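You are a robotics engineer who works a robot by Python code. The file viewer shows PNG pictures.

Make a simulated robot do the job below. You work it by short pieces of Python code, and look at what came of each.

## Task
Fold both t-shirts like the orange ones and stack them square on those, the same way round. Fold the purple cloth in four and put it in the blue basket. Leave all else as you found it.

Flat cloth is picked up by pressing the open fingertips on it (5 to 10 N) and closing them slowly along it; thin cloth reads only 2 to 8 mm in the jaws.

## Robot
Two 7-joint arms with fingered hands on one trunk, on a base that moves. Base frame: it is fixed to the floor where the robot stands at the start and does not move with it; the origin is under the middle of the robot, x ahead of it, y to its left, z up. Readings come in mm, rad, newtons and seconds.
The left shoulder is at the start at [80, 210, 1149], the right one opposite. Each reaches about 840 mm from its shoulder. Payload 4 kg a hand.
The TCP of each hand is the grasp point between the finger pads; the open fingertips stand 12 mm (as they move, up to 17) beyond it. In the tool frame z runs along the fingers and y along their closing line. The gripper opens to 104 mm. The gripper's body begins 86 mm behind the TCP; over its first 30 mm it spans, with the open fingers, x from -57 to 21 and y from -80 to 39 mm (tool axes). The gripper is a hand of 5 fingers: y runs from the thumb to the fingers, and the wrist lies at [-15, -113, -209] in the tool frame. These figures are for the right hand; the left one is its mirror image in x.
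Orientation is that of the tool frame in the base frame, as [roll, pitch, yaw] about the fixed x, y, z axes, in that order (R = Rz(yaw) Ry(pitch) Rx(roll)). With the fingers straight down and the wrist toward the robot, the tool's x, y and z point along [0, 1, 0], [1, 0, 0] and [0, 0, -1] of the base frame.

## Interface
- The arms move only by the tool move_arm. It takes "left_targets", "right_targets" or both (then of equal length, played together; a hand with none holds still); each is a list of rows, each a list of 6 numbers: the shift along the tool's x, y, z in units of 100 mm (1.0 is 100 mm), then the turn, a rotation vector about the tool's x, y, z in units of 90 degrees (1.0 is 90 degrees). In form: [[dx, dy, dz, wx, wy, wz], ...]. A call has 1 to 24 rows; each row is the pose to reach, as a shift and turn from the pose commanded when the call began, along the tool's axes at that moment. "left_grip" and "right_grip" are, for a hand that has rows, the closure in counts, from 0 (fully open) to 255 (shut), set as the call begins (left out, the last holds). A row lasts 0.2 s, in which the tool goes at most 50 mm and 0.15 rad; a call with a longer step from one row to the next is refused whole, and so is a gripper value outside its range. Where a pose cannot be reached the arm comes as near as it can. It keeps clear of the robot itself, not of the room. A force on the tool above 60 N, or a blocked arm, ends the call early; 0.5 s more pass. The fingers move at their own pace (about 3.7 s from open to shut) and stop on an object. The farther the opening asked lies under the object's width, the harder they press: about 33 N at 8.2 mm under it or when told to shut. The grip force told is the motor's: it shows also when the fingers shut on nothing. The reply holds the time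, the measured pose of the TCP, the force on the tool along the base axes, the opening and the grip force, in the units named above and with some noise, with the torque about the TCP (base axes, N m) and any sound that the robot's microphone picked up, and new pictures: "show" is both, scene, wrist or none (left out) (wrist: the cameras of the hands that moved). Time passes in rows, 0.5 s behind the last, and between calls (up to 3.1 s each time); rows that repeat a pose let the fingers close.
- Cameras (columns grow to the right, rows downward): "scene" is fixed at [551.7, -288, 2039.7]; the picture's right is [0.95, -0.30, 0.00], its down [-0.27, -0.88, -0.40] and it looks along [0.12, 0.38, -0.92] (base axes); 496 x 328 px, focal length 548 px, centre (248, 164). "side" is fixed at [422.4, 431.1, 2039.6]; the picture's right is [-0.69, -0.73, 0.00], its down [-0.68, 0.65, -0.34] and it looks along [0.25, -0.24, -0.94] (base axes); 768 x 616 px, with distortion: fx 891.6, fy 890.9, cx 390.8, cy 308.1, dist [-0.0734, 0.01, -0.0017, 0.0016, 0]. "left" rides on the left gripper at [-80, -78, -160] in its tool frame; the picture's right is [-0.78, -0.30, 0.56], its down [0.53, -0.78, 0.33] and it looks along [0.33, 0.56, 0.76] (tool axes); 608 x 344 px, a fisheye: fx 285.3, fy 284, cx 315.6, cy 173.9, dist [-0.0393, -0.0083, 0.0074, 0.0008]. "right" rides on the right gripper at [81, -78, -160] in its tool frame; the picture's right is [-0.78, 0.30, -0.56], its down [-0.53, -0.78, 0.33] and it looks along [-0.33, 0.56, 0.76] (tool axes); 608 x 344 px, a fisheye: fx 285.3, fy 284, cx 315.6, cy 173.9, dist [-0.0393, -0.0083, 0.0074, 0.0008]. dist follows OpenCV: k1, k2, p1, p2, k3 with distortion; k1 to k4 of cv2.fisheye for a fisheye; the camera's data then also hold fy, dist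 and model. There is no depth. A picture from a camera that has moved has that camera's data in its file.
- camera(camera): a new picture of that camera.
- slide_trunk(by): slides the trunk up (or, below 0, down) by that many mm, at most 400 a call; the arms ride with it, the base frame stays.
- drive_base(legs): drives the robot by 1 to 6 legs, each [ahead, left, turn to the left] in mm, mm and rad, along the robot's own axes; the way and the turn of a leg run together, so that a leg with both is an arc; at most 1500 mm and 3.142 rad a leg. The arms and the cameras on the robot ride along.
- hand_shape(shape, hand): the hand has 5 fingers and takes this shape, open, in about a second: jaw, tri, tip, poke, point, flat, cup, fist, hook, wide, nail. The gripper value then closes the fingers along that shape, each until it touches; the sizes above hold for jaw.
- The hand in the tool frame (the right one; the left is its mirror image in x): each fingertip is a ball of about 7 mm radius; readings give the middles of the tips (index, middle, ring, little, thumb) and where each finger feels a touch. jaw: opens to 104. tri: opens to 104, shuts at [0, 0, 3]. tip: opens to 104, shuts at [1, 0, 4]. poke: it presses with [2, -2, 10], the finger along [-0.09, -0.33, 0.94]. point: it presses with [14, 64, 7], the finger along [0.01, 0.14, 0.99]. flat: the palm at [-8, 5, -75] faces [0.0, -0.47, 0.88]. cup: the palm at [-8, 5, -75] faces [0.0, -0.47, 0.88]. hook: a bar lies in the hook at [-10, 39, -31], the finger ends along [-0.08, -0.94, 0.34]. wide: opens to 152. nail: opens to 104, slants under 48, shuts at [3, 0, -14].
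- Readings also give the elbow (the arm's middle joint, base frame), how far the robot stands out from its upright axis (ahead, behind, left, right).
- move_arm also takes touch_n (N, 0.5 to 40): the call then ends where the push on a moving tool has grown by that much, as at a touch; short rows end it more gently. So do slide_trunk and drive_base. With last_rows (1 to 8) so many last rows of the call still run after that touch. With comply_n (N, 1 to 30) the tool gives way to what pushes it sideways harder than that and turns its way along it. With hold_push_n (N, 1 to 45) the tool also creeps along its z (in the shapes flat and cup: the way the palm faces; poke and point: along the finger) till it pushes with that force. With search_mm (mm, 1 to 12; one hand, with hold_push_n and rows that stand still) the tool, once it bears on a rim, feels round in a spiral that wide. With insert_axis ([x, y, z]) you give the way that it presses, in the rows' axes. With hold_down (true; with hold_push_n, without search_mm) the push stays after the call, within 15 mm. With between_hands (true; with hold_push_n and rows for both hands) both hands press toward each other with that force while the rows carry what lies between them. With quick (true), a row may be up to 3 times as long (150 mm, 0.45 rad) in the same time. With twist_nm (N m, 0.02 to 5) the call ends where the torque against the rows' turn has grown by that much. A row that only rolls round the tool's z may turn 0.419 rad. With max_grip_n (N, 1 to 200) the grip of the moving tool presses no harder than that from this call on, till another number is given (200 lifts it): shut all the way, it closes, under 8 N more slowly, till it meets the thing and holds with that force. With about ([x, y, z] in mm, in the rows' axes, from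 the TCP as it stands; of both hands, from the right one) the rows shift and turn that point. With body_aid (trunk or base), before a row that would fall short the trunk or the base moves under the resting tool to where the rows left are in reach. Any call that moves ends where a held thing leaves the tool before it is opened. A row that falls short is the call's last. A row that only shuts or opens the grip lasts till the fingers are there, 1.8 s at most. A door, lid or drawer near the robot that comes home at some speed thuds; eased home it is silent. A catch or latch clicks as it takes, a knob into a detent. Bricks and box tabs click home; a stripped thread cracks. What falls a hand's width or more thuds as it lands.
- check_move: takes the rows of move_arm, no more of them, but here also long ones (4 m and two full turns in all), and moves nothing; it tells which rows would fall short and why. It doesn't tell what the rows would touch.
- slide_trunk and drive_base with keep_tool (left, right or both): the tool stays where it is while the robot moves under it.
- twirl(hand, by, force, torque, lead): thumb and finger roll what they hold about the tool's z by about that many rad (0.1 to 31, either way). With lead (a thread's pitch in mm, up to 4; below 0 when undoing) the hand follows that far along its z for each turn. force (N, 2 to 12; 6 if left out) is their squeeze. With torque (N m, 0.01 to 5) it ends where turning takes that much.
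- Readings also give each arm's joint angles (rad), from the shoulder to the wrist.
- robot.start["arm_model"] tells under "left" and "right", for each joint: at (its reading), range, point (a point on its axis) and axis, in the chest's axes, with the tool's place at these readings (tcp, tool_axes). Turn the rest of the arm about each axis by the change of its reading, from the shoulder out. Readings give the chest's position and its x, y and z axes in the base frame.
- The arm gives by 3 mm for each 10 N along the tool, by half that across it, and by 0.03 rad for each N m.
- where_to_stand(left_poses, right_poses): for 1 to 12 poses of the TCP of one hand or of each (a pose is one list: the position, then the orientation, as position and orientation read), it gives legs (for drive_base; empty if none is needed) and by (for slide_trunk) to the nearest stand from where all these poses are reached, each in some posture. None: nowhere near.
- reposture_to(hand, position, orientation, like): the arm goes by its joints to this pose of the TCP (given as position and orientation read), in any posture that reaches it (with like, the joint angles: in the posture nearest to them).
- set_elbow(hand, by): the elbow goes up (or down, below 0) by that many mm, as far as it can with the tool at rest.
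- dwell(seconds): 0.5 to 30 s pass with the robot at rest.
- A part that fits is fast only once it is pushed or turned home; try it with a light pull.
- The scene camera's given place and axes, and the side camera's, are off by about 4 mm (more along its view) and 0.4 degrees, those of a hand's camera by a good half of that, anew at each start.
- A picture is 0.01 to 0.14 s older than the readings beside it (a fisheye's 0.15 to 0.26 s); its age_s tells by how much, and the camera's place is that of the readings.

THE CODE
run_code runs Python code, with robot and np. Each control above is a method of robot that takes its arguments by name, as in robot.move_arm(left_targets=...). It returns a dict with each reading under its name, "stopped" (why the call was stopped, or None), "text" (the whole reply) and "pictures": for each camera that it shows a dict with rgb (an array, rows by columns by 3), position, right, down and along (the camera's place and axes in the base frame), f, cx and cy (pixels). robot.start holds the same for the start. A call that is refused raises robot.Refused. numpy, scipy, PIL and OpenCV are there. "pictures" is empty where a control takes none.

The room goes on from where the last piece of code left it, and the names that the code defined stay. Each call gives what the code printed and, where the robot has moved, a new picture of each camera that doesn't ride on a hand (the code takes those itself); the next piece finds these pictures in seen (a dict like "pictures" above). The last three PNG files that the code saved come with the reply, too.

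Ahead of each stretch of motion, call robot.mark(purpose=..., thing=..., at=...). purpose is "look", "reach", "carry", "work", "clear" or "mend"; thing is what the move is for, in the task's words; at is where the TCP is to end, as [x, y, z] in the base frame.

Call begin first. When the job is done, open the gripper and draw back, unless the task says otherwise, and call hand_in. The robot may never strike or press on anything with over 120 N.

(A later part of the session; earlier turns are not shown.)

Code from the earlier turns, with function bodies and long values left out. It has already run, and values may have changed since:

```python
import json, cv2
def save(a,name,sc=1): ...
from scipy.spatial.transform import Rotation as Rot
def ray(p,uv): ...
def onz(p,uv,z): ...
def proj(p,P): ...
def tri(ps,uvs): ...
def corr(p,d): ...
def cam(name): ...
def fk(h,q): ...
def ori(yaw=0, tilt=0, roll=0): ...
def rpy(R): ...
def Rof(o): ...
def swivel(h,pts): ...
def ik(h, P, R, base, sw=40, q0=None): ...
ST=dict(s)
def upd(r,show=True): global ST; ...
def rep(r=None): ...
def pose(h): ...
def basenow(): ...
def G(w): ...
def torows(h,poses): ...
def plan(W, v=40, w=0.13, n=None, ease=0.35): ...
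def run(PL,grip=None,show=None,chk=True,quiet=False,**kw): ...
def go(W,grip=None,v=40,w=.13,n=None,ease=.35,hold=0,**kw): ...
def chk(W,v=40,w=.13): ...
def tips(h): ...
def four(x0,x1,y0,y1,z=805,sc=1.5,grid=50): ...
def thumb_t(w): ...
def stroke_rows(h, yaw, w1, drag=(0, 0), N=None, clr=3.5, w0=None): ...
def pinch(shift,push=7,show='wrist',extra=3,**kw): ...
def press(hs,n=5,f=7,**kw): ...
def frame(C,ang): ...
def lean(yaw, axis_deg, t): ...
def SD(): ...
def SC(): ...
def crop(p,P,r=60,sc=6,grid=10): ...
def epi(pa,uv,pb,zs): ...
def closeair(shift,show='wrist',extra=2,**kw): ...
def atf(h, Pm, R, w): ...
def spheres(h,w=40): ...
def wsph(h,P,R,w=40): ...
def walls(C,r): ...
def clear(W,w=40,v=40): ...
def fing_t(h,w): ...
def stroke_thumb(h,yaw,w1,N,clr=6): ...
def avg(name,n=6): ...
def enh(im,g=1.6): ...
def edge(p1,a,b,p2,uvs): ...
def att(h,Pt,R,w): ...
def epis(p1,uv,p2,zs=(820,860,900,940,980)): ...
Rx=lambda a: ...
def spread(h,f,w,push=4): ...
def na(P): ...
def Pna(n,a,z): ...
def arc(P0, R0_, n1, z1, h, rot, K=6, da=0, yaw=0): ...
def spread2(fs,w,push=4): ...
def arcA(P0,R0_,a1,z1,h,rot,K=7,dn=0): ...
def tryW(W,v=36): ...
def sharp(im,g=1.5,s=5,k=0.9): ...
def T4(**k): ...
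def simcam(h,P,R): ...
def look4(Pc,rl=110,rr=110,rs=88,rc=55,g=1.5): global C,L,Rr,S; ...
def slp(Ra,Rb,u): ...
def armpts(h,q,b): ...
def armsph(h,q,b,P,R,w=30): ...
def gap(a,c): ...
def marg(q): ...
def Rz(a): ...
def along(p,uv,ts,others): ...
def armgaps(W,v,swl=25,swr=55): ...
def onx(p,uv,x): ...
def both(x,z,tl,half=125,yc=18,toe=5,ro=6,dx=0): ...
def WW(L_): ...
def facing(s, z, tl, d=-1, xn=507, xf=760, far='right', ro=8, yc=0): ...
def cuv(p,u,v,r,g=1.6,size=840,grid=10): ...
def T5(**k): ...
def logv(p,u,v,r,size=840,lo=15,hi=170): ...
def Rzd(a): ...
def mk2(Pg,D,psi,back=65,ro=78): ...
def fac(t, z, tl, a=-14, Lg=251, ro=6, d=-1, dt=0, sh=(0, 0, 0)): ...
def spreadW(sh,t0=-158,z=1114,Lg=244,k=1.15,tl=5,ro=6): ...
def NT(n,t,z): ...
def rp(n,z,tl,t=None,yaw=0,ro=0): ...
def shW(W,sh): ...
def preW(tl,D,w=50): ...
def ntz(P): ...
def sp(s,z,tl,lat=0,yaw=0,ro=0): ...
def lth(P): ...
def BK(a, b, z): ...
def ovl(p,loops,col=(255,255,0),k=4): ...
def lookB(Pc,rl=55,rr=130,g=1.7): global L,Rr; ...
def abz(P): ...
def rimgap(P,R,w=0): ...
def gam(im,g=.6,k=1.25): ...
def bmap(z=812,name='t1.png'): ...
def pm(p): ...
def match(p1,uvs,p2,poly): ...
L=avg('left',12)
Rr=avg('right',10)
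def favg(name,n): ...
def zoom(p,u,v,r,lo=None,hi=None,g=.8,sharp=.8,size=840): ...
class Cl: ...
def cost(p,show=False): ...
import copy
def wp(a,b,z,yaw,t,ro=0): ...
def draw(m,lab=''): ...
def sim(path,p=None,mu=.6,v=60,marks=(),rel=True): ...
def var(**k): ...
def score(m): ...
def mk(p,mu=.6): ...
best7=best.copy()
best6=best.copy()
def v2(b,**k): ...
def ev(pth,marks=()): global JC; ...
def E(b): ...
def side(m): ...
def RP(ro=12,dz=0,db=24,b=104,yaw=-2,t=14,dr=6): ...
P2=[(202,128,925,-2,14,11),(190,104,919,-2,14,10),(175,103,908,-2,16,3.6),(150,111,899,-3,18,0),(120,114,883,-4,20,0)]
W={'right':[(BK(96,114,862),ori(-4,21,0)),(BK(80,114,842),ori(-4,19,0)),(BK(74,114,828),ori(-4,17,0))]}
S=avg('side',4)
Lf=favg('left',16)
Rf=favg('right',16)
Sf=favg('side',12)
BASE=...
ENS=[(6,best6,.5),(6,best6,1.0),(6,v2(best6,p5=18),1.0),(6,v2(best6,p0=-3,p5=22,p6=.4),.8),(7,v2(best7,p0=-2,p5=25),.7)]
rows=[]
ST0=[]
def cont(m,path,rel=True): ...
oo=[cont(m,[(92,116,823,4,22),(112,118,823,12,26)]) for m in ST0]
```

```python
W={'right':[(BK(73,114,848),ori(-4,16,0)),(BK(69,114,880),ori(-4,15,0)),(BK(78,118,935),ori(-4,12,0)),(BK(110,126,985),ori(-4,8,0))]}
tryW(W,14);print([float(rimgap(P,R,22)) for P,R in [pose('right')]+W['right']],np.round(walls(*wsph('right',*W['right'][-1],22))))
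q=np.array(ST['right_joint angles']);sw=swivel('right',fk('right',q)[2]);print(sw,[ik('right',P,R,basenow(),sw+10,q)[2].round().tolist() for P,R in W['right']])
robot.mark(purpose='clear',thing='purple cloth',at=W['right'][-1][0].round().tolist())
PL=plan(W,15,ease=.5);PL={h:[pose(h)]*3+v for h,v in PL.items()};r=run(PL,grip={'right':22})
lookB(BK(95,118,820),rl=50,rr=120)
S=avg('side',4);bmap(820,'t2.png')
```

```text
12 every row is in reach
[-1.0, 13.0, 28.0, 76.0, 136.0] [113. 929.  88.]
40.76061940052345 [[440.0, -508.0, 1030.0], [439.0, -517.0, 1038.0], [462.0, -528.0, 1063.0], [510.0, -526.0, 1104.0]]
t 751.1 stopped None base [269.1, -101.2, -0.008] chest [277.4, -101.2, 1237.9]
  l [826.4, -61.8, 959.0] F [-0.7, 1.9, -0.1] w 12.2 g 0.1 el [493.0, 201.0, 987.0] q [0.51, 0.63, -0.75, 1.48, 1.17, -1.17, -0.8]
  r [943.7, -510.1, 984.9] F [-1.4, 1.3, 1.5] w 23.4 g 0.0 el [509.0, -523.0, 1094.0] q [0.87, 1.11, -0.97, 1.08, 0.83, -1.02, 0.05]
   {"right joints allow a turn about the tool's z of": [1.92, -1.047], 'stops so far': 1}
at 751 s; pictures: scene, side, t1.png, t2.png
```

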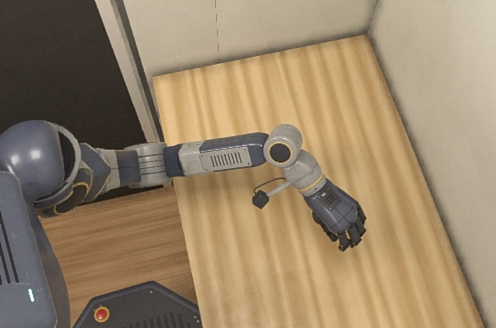

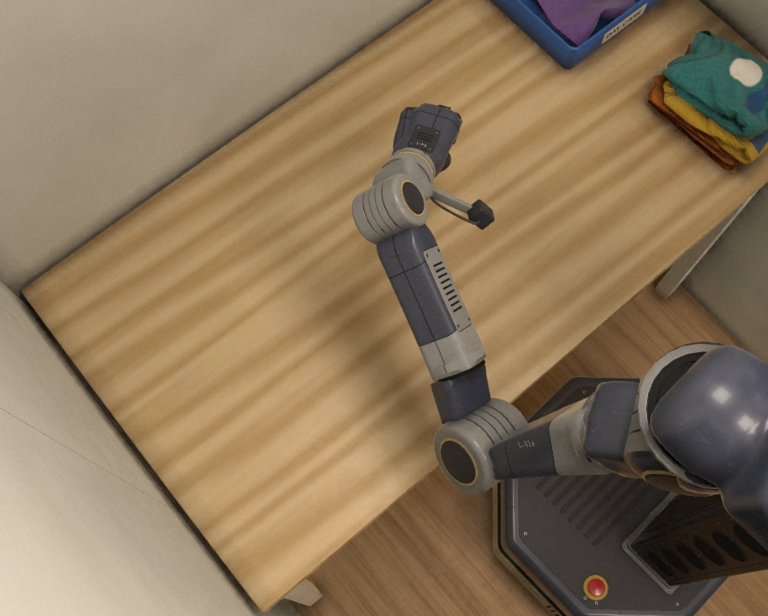

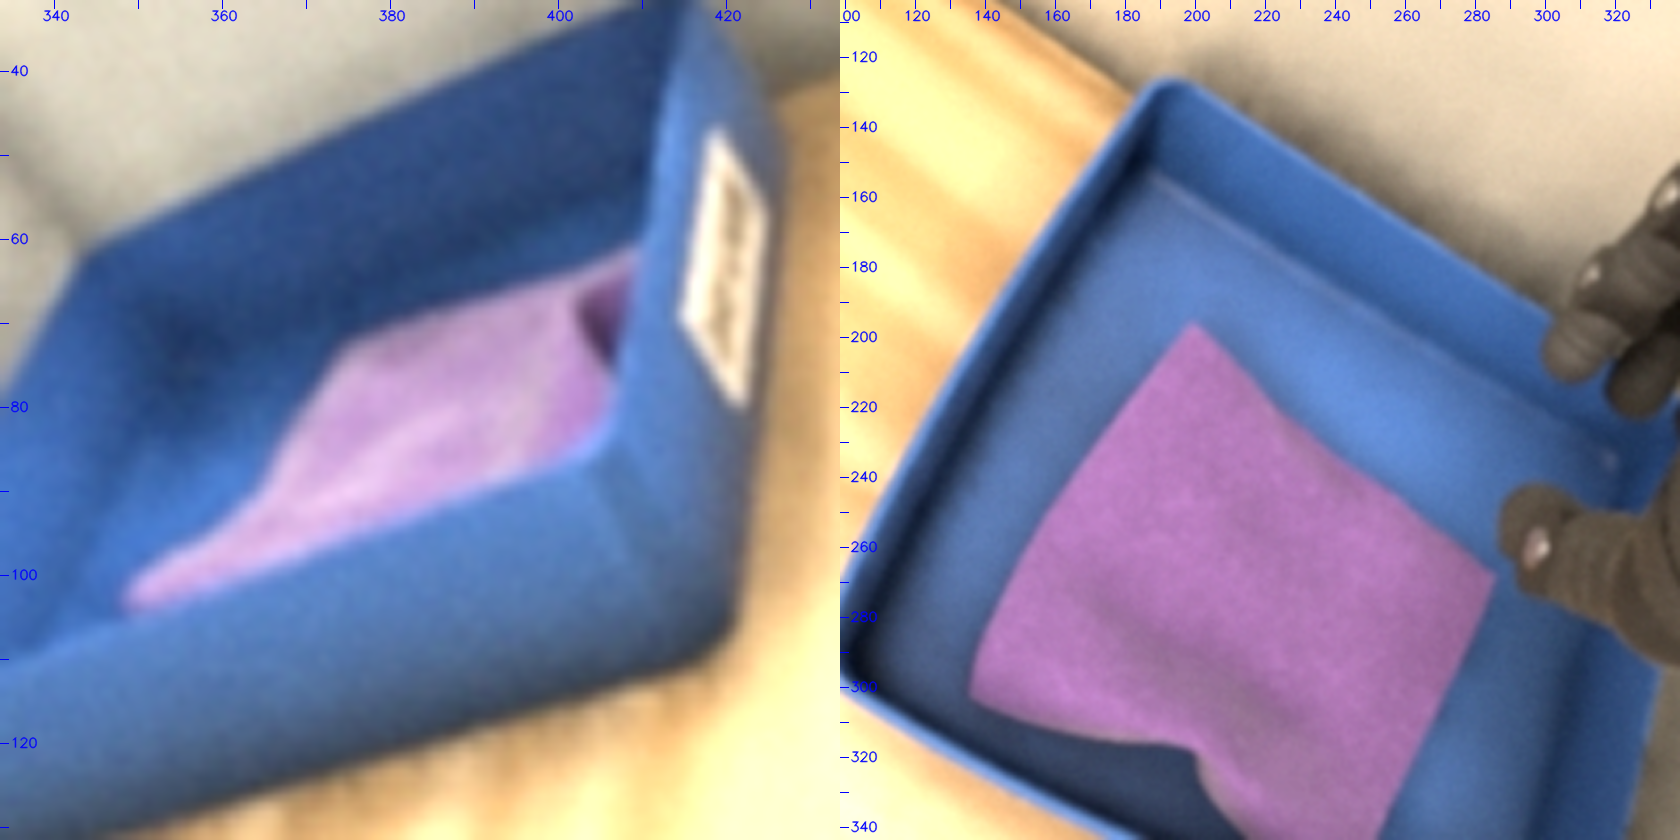

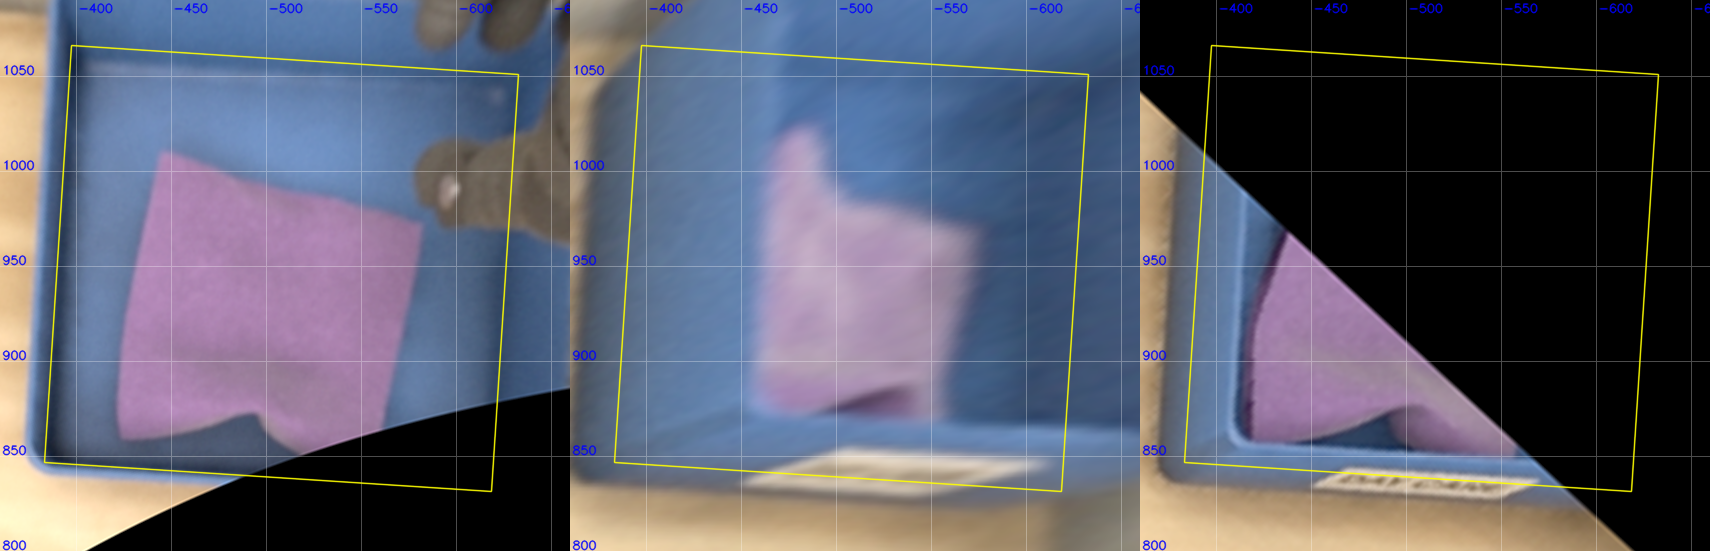

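```python
Lf=favg('left',16);Rf=favg('right',12);Sf=favg('side',10)
save(np.hstack([zoom(Sf,590,30,50,g=.7),zoom(Rf,210,259,85,g=.8)]),'t1.png')
save(zoom(Lf,382,82,40,g=.8),'t2.png')
for k in [dict(L=(348.5,103),R=(199.5,195.5)),dict(L=(374.5,72.5),R=(285.5,268)),dict(L=(402,66.5),R=(199,317))]:
    X,e=tri([L,Rr],[k['L'],k['R']]);print(k,abz(X),np.round(e,1))
print(proj(S,onz(Rr,[(199,317)],835)),proj(S,onz(Rr,[(199,317)],820)))
```

```text
{'L': (348.5, 103), 'R': (199.5, 195.5)} [[163.  56. 837.]] [0.7 0.7]
{'L': (374.5, 72.5), 'R': (285.5, 268)} [[144. 197. 815.]] [0.4 0.4]
{'L': (402, 66.5), 'R': (199, 317)} [[ 36. 109. 844.]] [1.4 1.4]
[[601.662  10.439]] [[600.468  14.717]]
at 751 s; pictures: t1.png, t2.png
```

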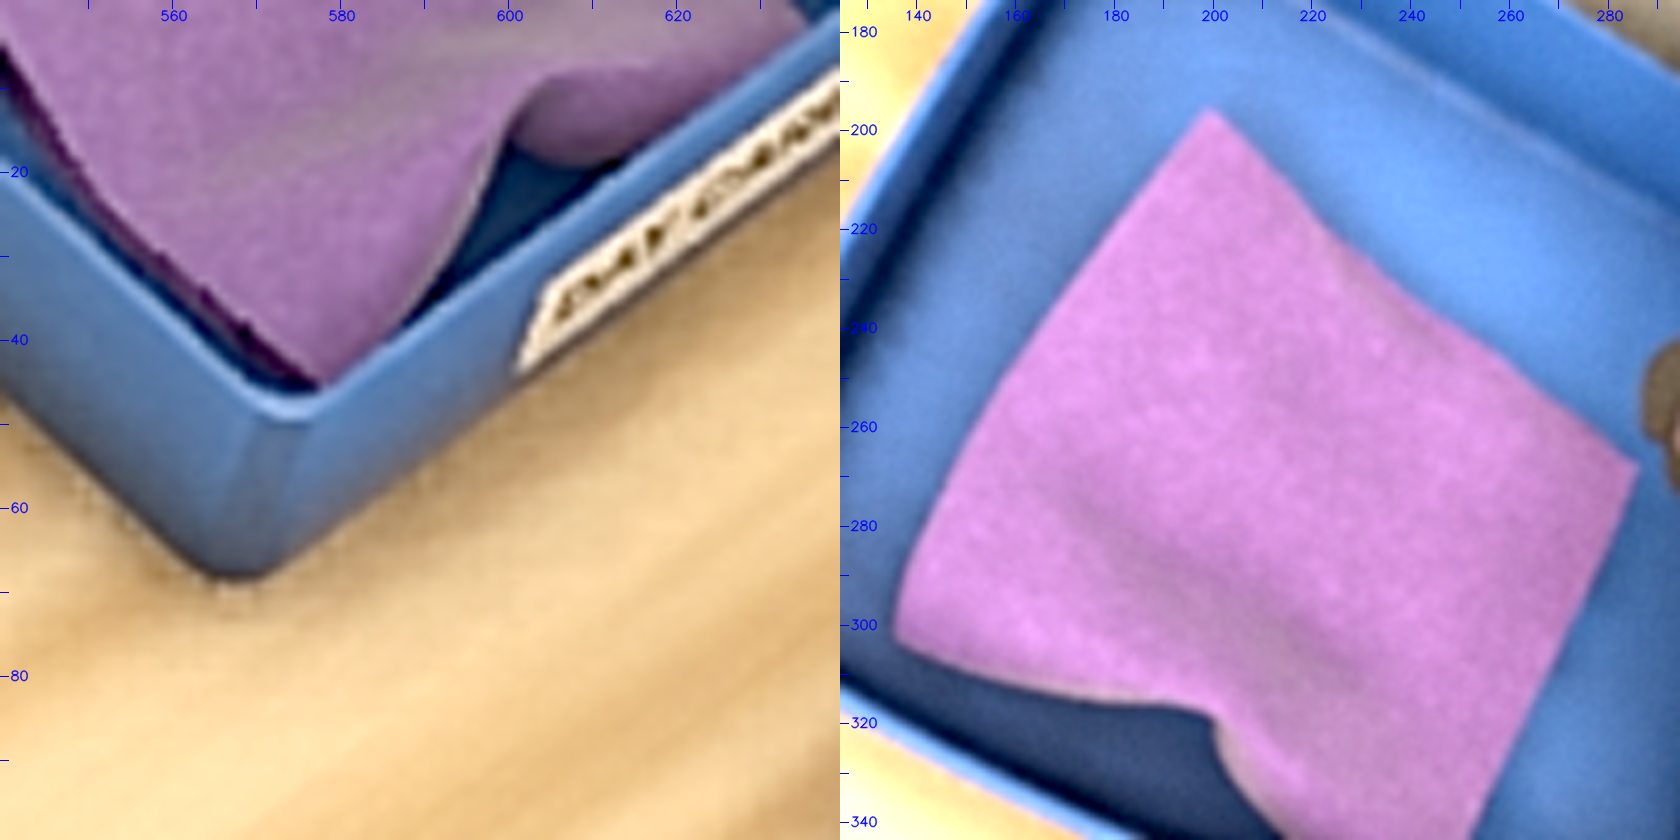

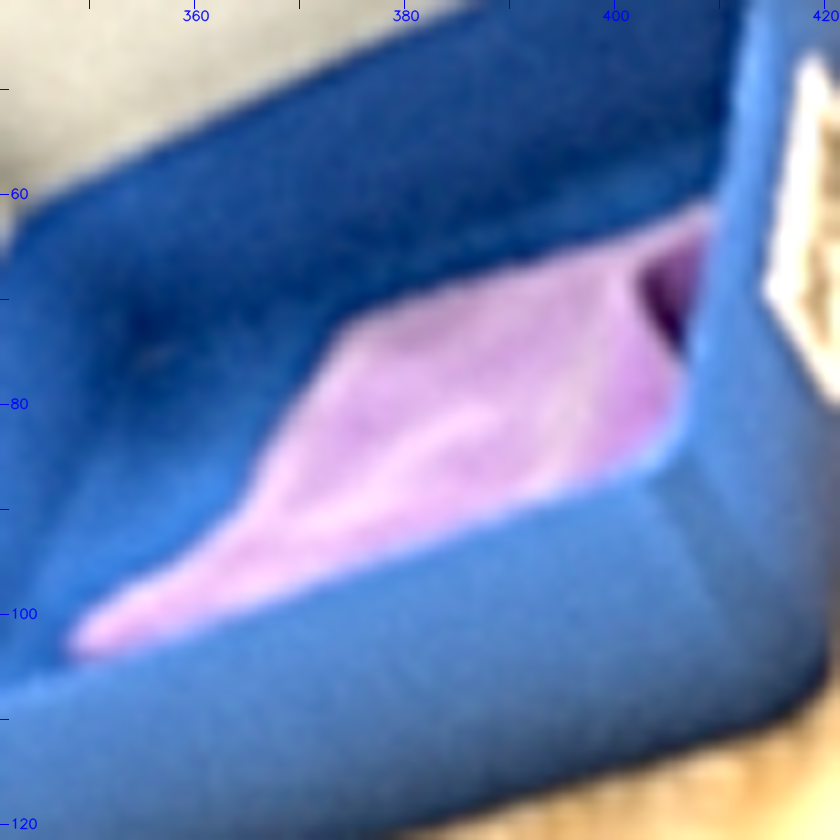

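```python
W={'right':[(np.array([880,-420,1025.]),ori(-4,6,0)),(np.array([790,-300,1060.]),ori(-4,4,0))],
   'left':[(np.array([790,-10,990.]),ori(-55,20,0)),(np.array([730,60,1030.]),ori(-45,16,0))]}
tryW(W,32);clear(W,104,32)
q=np.array(ST['right_joint angles']);sw=swivel('right',fk('right',q)[2]);print(sw,[[ik('right',P,R,basenow(),s,q)[2].round().tolist() for P,R in W['right']] for s in(sw,sw+15)])
```

```text
9 every row is in reach
hand-hand [298, 292, 284, 276, 268, 261, 254, 246, 240] walls b/l/r [ 93. 297. 104.]
47.96088898621686 [[[495.0, -523.0, 1084.0], [520.0, -499.0, 1079.0]], [[489.0, -555.0, 1131.0], [517.0, -537.0, 1134.0]]]
at 751 s; pictures: scene, side
```

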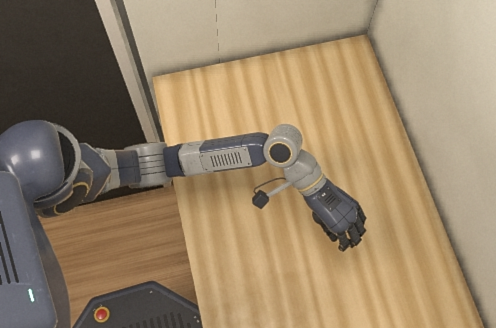

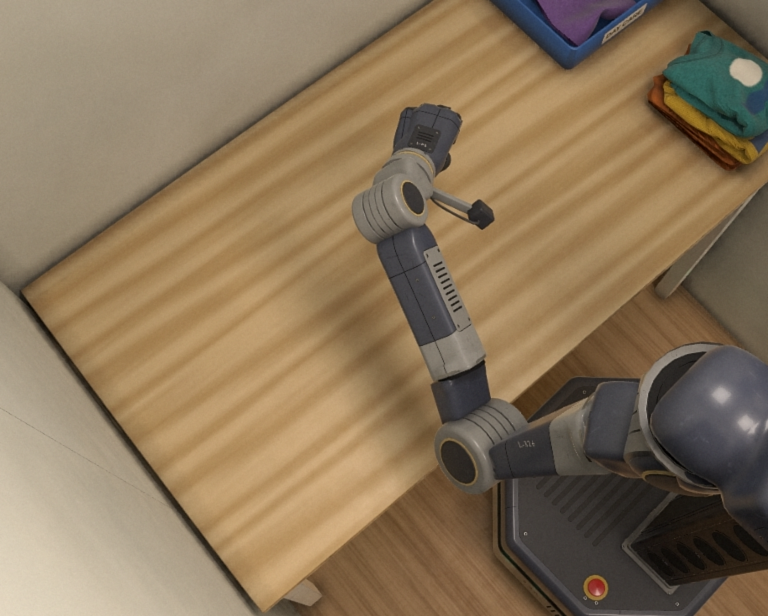

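```python
robot.mark(purpose='clear',thing='purple cloth',at=[785,-305,1045])
r=upd(robot.drive_base(legs=[[-140,195,0]]))
if not r['stopped']:
    pr,Rr_=pose('right');pl,Rl_=pose('left')
    W={'right':[(pr+[-20,10,60],ori(-4,4,0))],'left':[(pl+[-50,10,70],ori(-50,16,0))]}
    r=go(W,grip={'right':104,'left':104},n=14,ease=.5)
Lf=favg('left',10);Rf=favg('right',12);Sf=favg('side',8);L,Rr,S=Lf,Rf,Sf
u,v=proj(Rf,BK(100,110,820))[0]
save(np.hstack([zoom(Rf,int(u),int(v),62,g=.8),zoom(Sf,690,100,78,g=.8)]),'t1.png')
save(cv2.resize(enh(Lf['rgb'],1.3),None,fx=2.4,fy=2.4,interpolation=cv2.INTER_CUBIC),'t2.png')
```

```text
t 753.5 stopped None base [136.4, 94.8, -0.008] chest [138.5, 94.2, 1237.9]
  l [687.7, 134.1, 958.9] F [-1.2, 1.7, 0.7] w 12.2 g 0.1 el [354.0, 397.0, 987.0] q [0.51, 0.63, -0.75, 1.48, 1.17, -1.17, -0.8]
  r [805.7, -314.8, 984.4] F [-1.8, 0.7, 0.6] w 23.4 g 0.2 el [371.0, -328.0, 1094.0] q [0.87, 1.11, -0.97, 1.08, 0.83, -1.02, 0.04]
   {'stops so far': 1}
t 757.2 stopped None base [136.4, 94.8, -0.008] chest [138.6, 94.0, 1237.9]
  l [637.4, 143.8, 1028.8] F [0.0, 1.0, -0.6] w 99.0 g 0.0 el [359.0, 403.0, 992.0] q [0.53, 0.66, -0.76, 1.86, 0.87, -1.39, -0.26]
  r [785.5, -304.5, 1044.5] F [-0.3, 0.4, 0.1] w 97.2 g 0.0 el [380.0, -338.0, 1122.0] q [0.87, 1.22, -0.93, 1.16, 0.87, -1.24, 0.12]
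   {"left joints allow a turn about the tool's z of": [3.142, -1.571], "right joints allow a turn about the tool's z of": [1.92, -1.222], 'stops so far': 1}
at 763 s; pictures: scene, side, t1.png, t2.png
```

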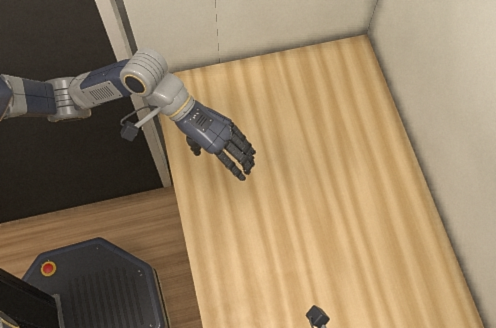

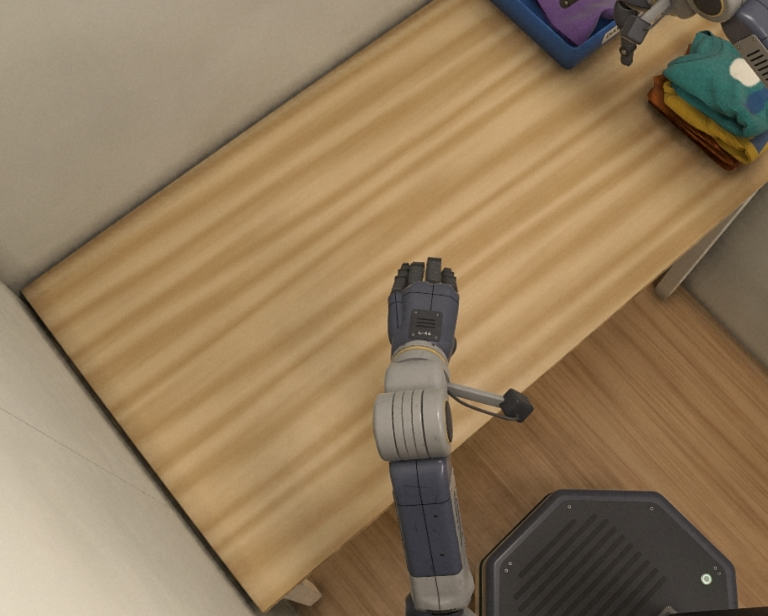

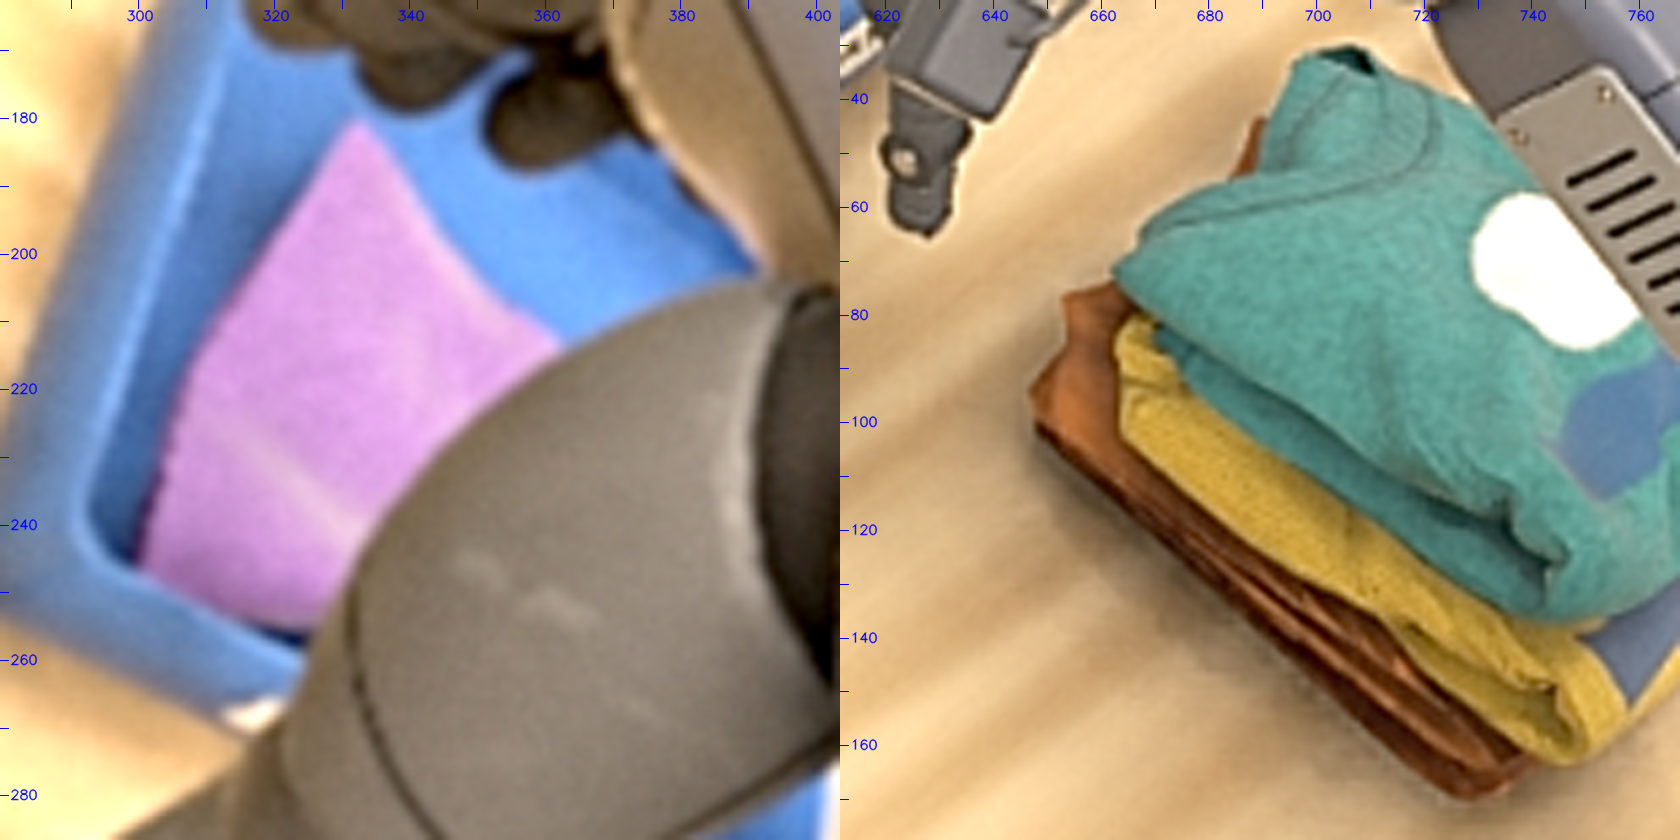

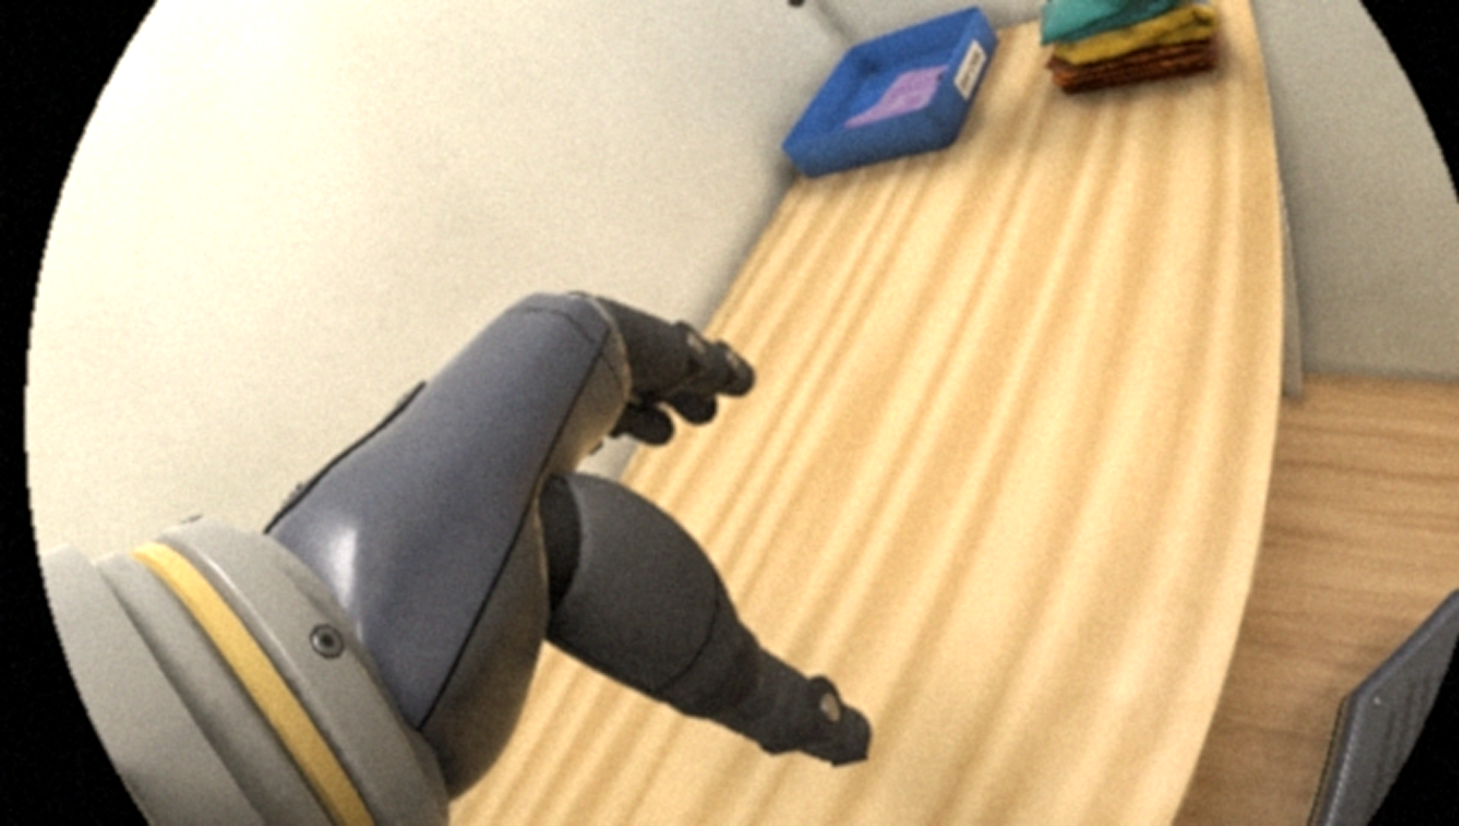

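```python
pl,Rl_=pose('left');Po=np.array([580.8,135.9,898.9]);Ro=Rot.from_euler('xyz',[2.749,0.003,0.482]).as_matrix();M=Ro@Rl_.T
Lo=dict(Lf);Lo['position']=Po+M@(np.array(Lf['position'])-pl)
for k in('right','down','along'):Lo[k]=M@np.array(Lf[k])
for a,b in(((377.5,160),(511,314.5)),((380,172),(504.5,319))):
    X,e=tri([Lo,S],[a,b]);print(X.round(0),np.round(e,1))
X,e=tri([L,Rr],[(352,52),(332,180)]);print(abz(X),e)
save(np.hstack([zoom(Rf,320,200,26,g=.6),zoom(Lf,372,42,30,g=.7)]),'t1.png')
print(proj(Rr,BK(163,56,835)),proj(Rr,BK(163,56,812)),proj(L,BK(163,56,835)),proj(L,BK(163,56,812)))
```

```text
[610.   0. 821.] [0.9 0.9]
[614.   7. 807.] [1.3 1.3]
[[161.  54. 836.]] [1.9743624677016245, 1.9743624677014031]
[[332.547 181.076]] [[325.065 185.614]] [[351.336  52.159]] [[355.638  57.649]]
at 763 s; pictures: t1.png
```

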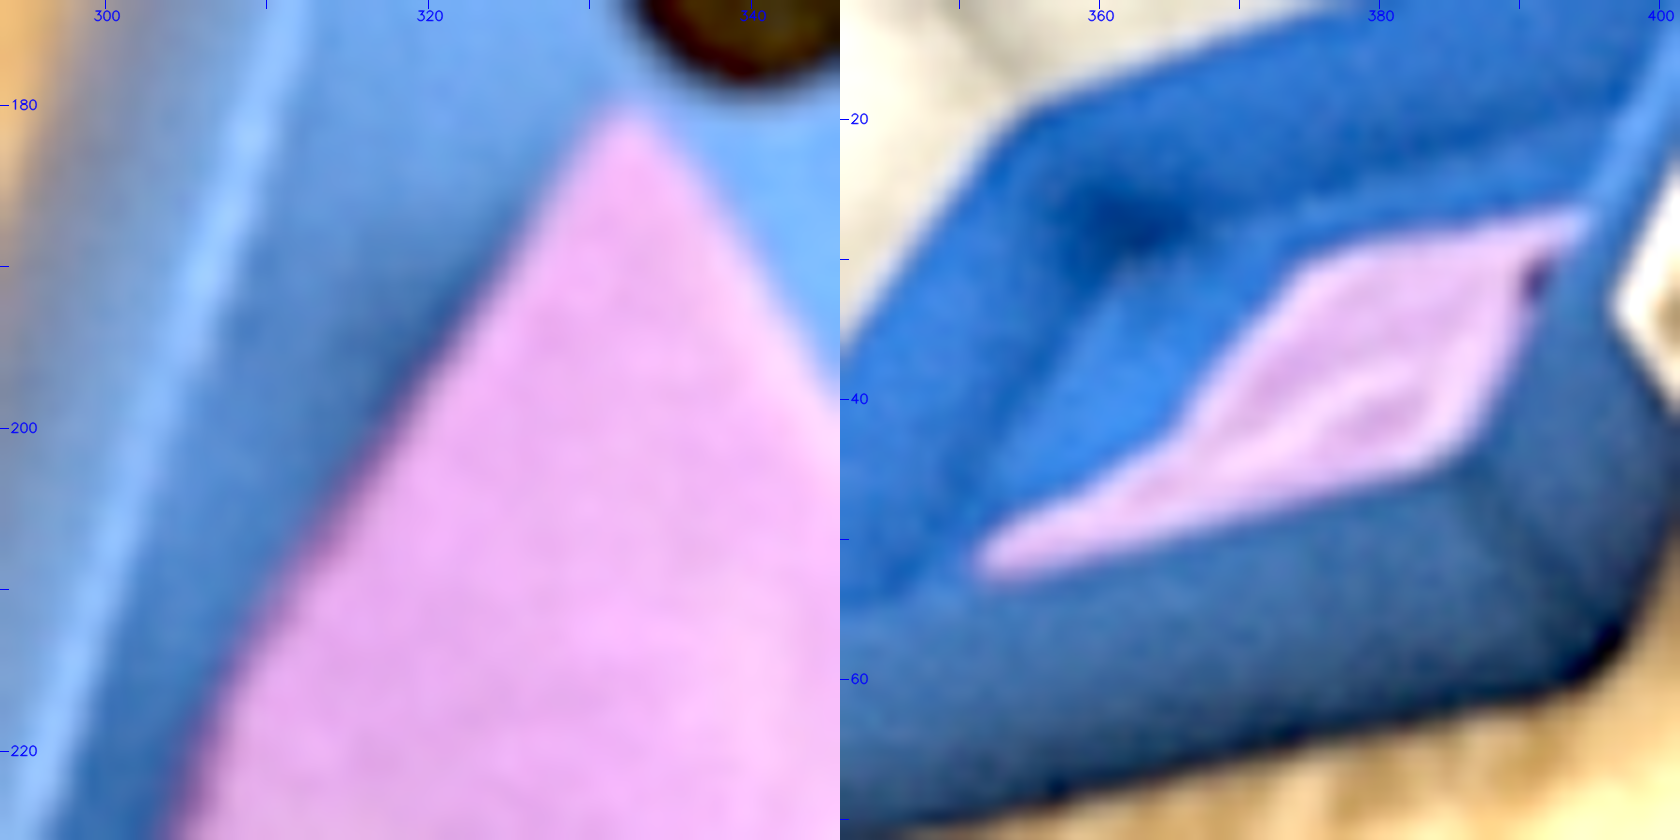

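Request:
hand_in()

```text
Handed in.
```

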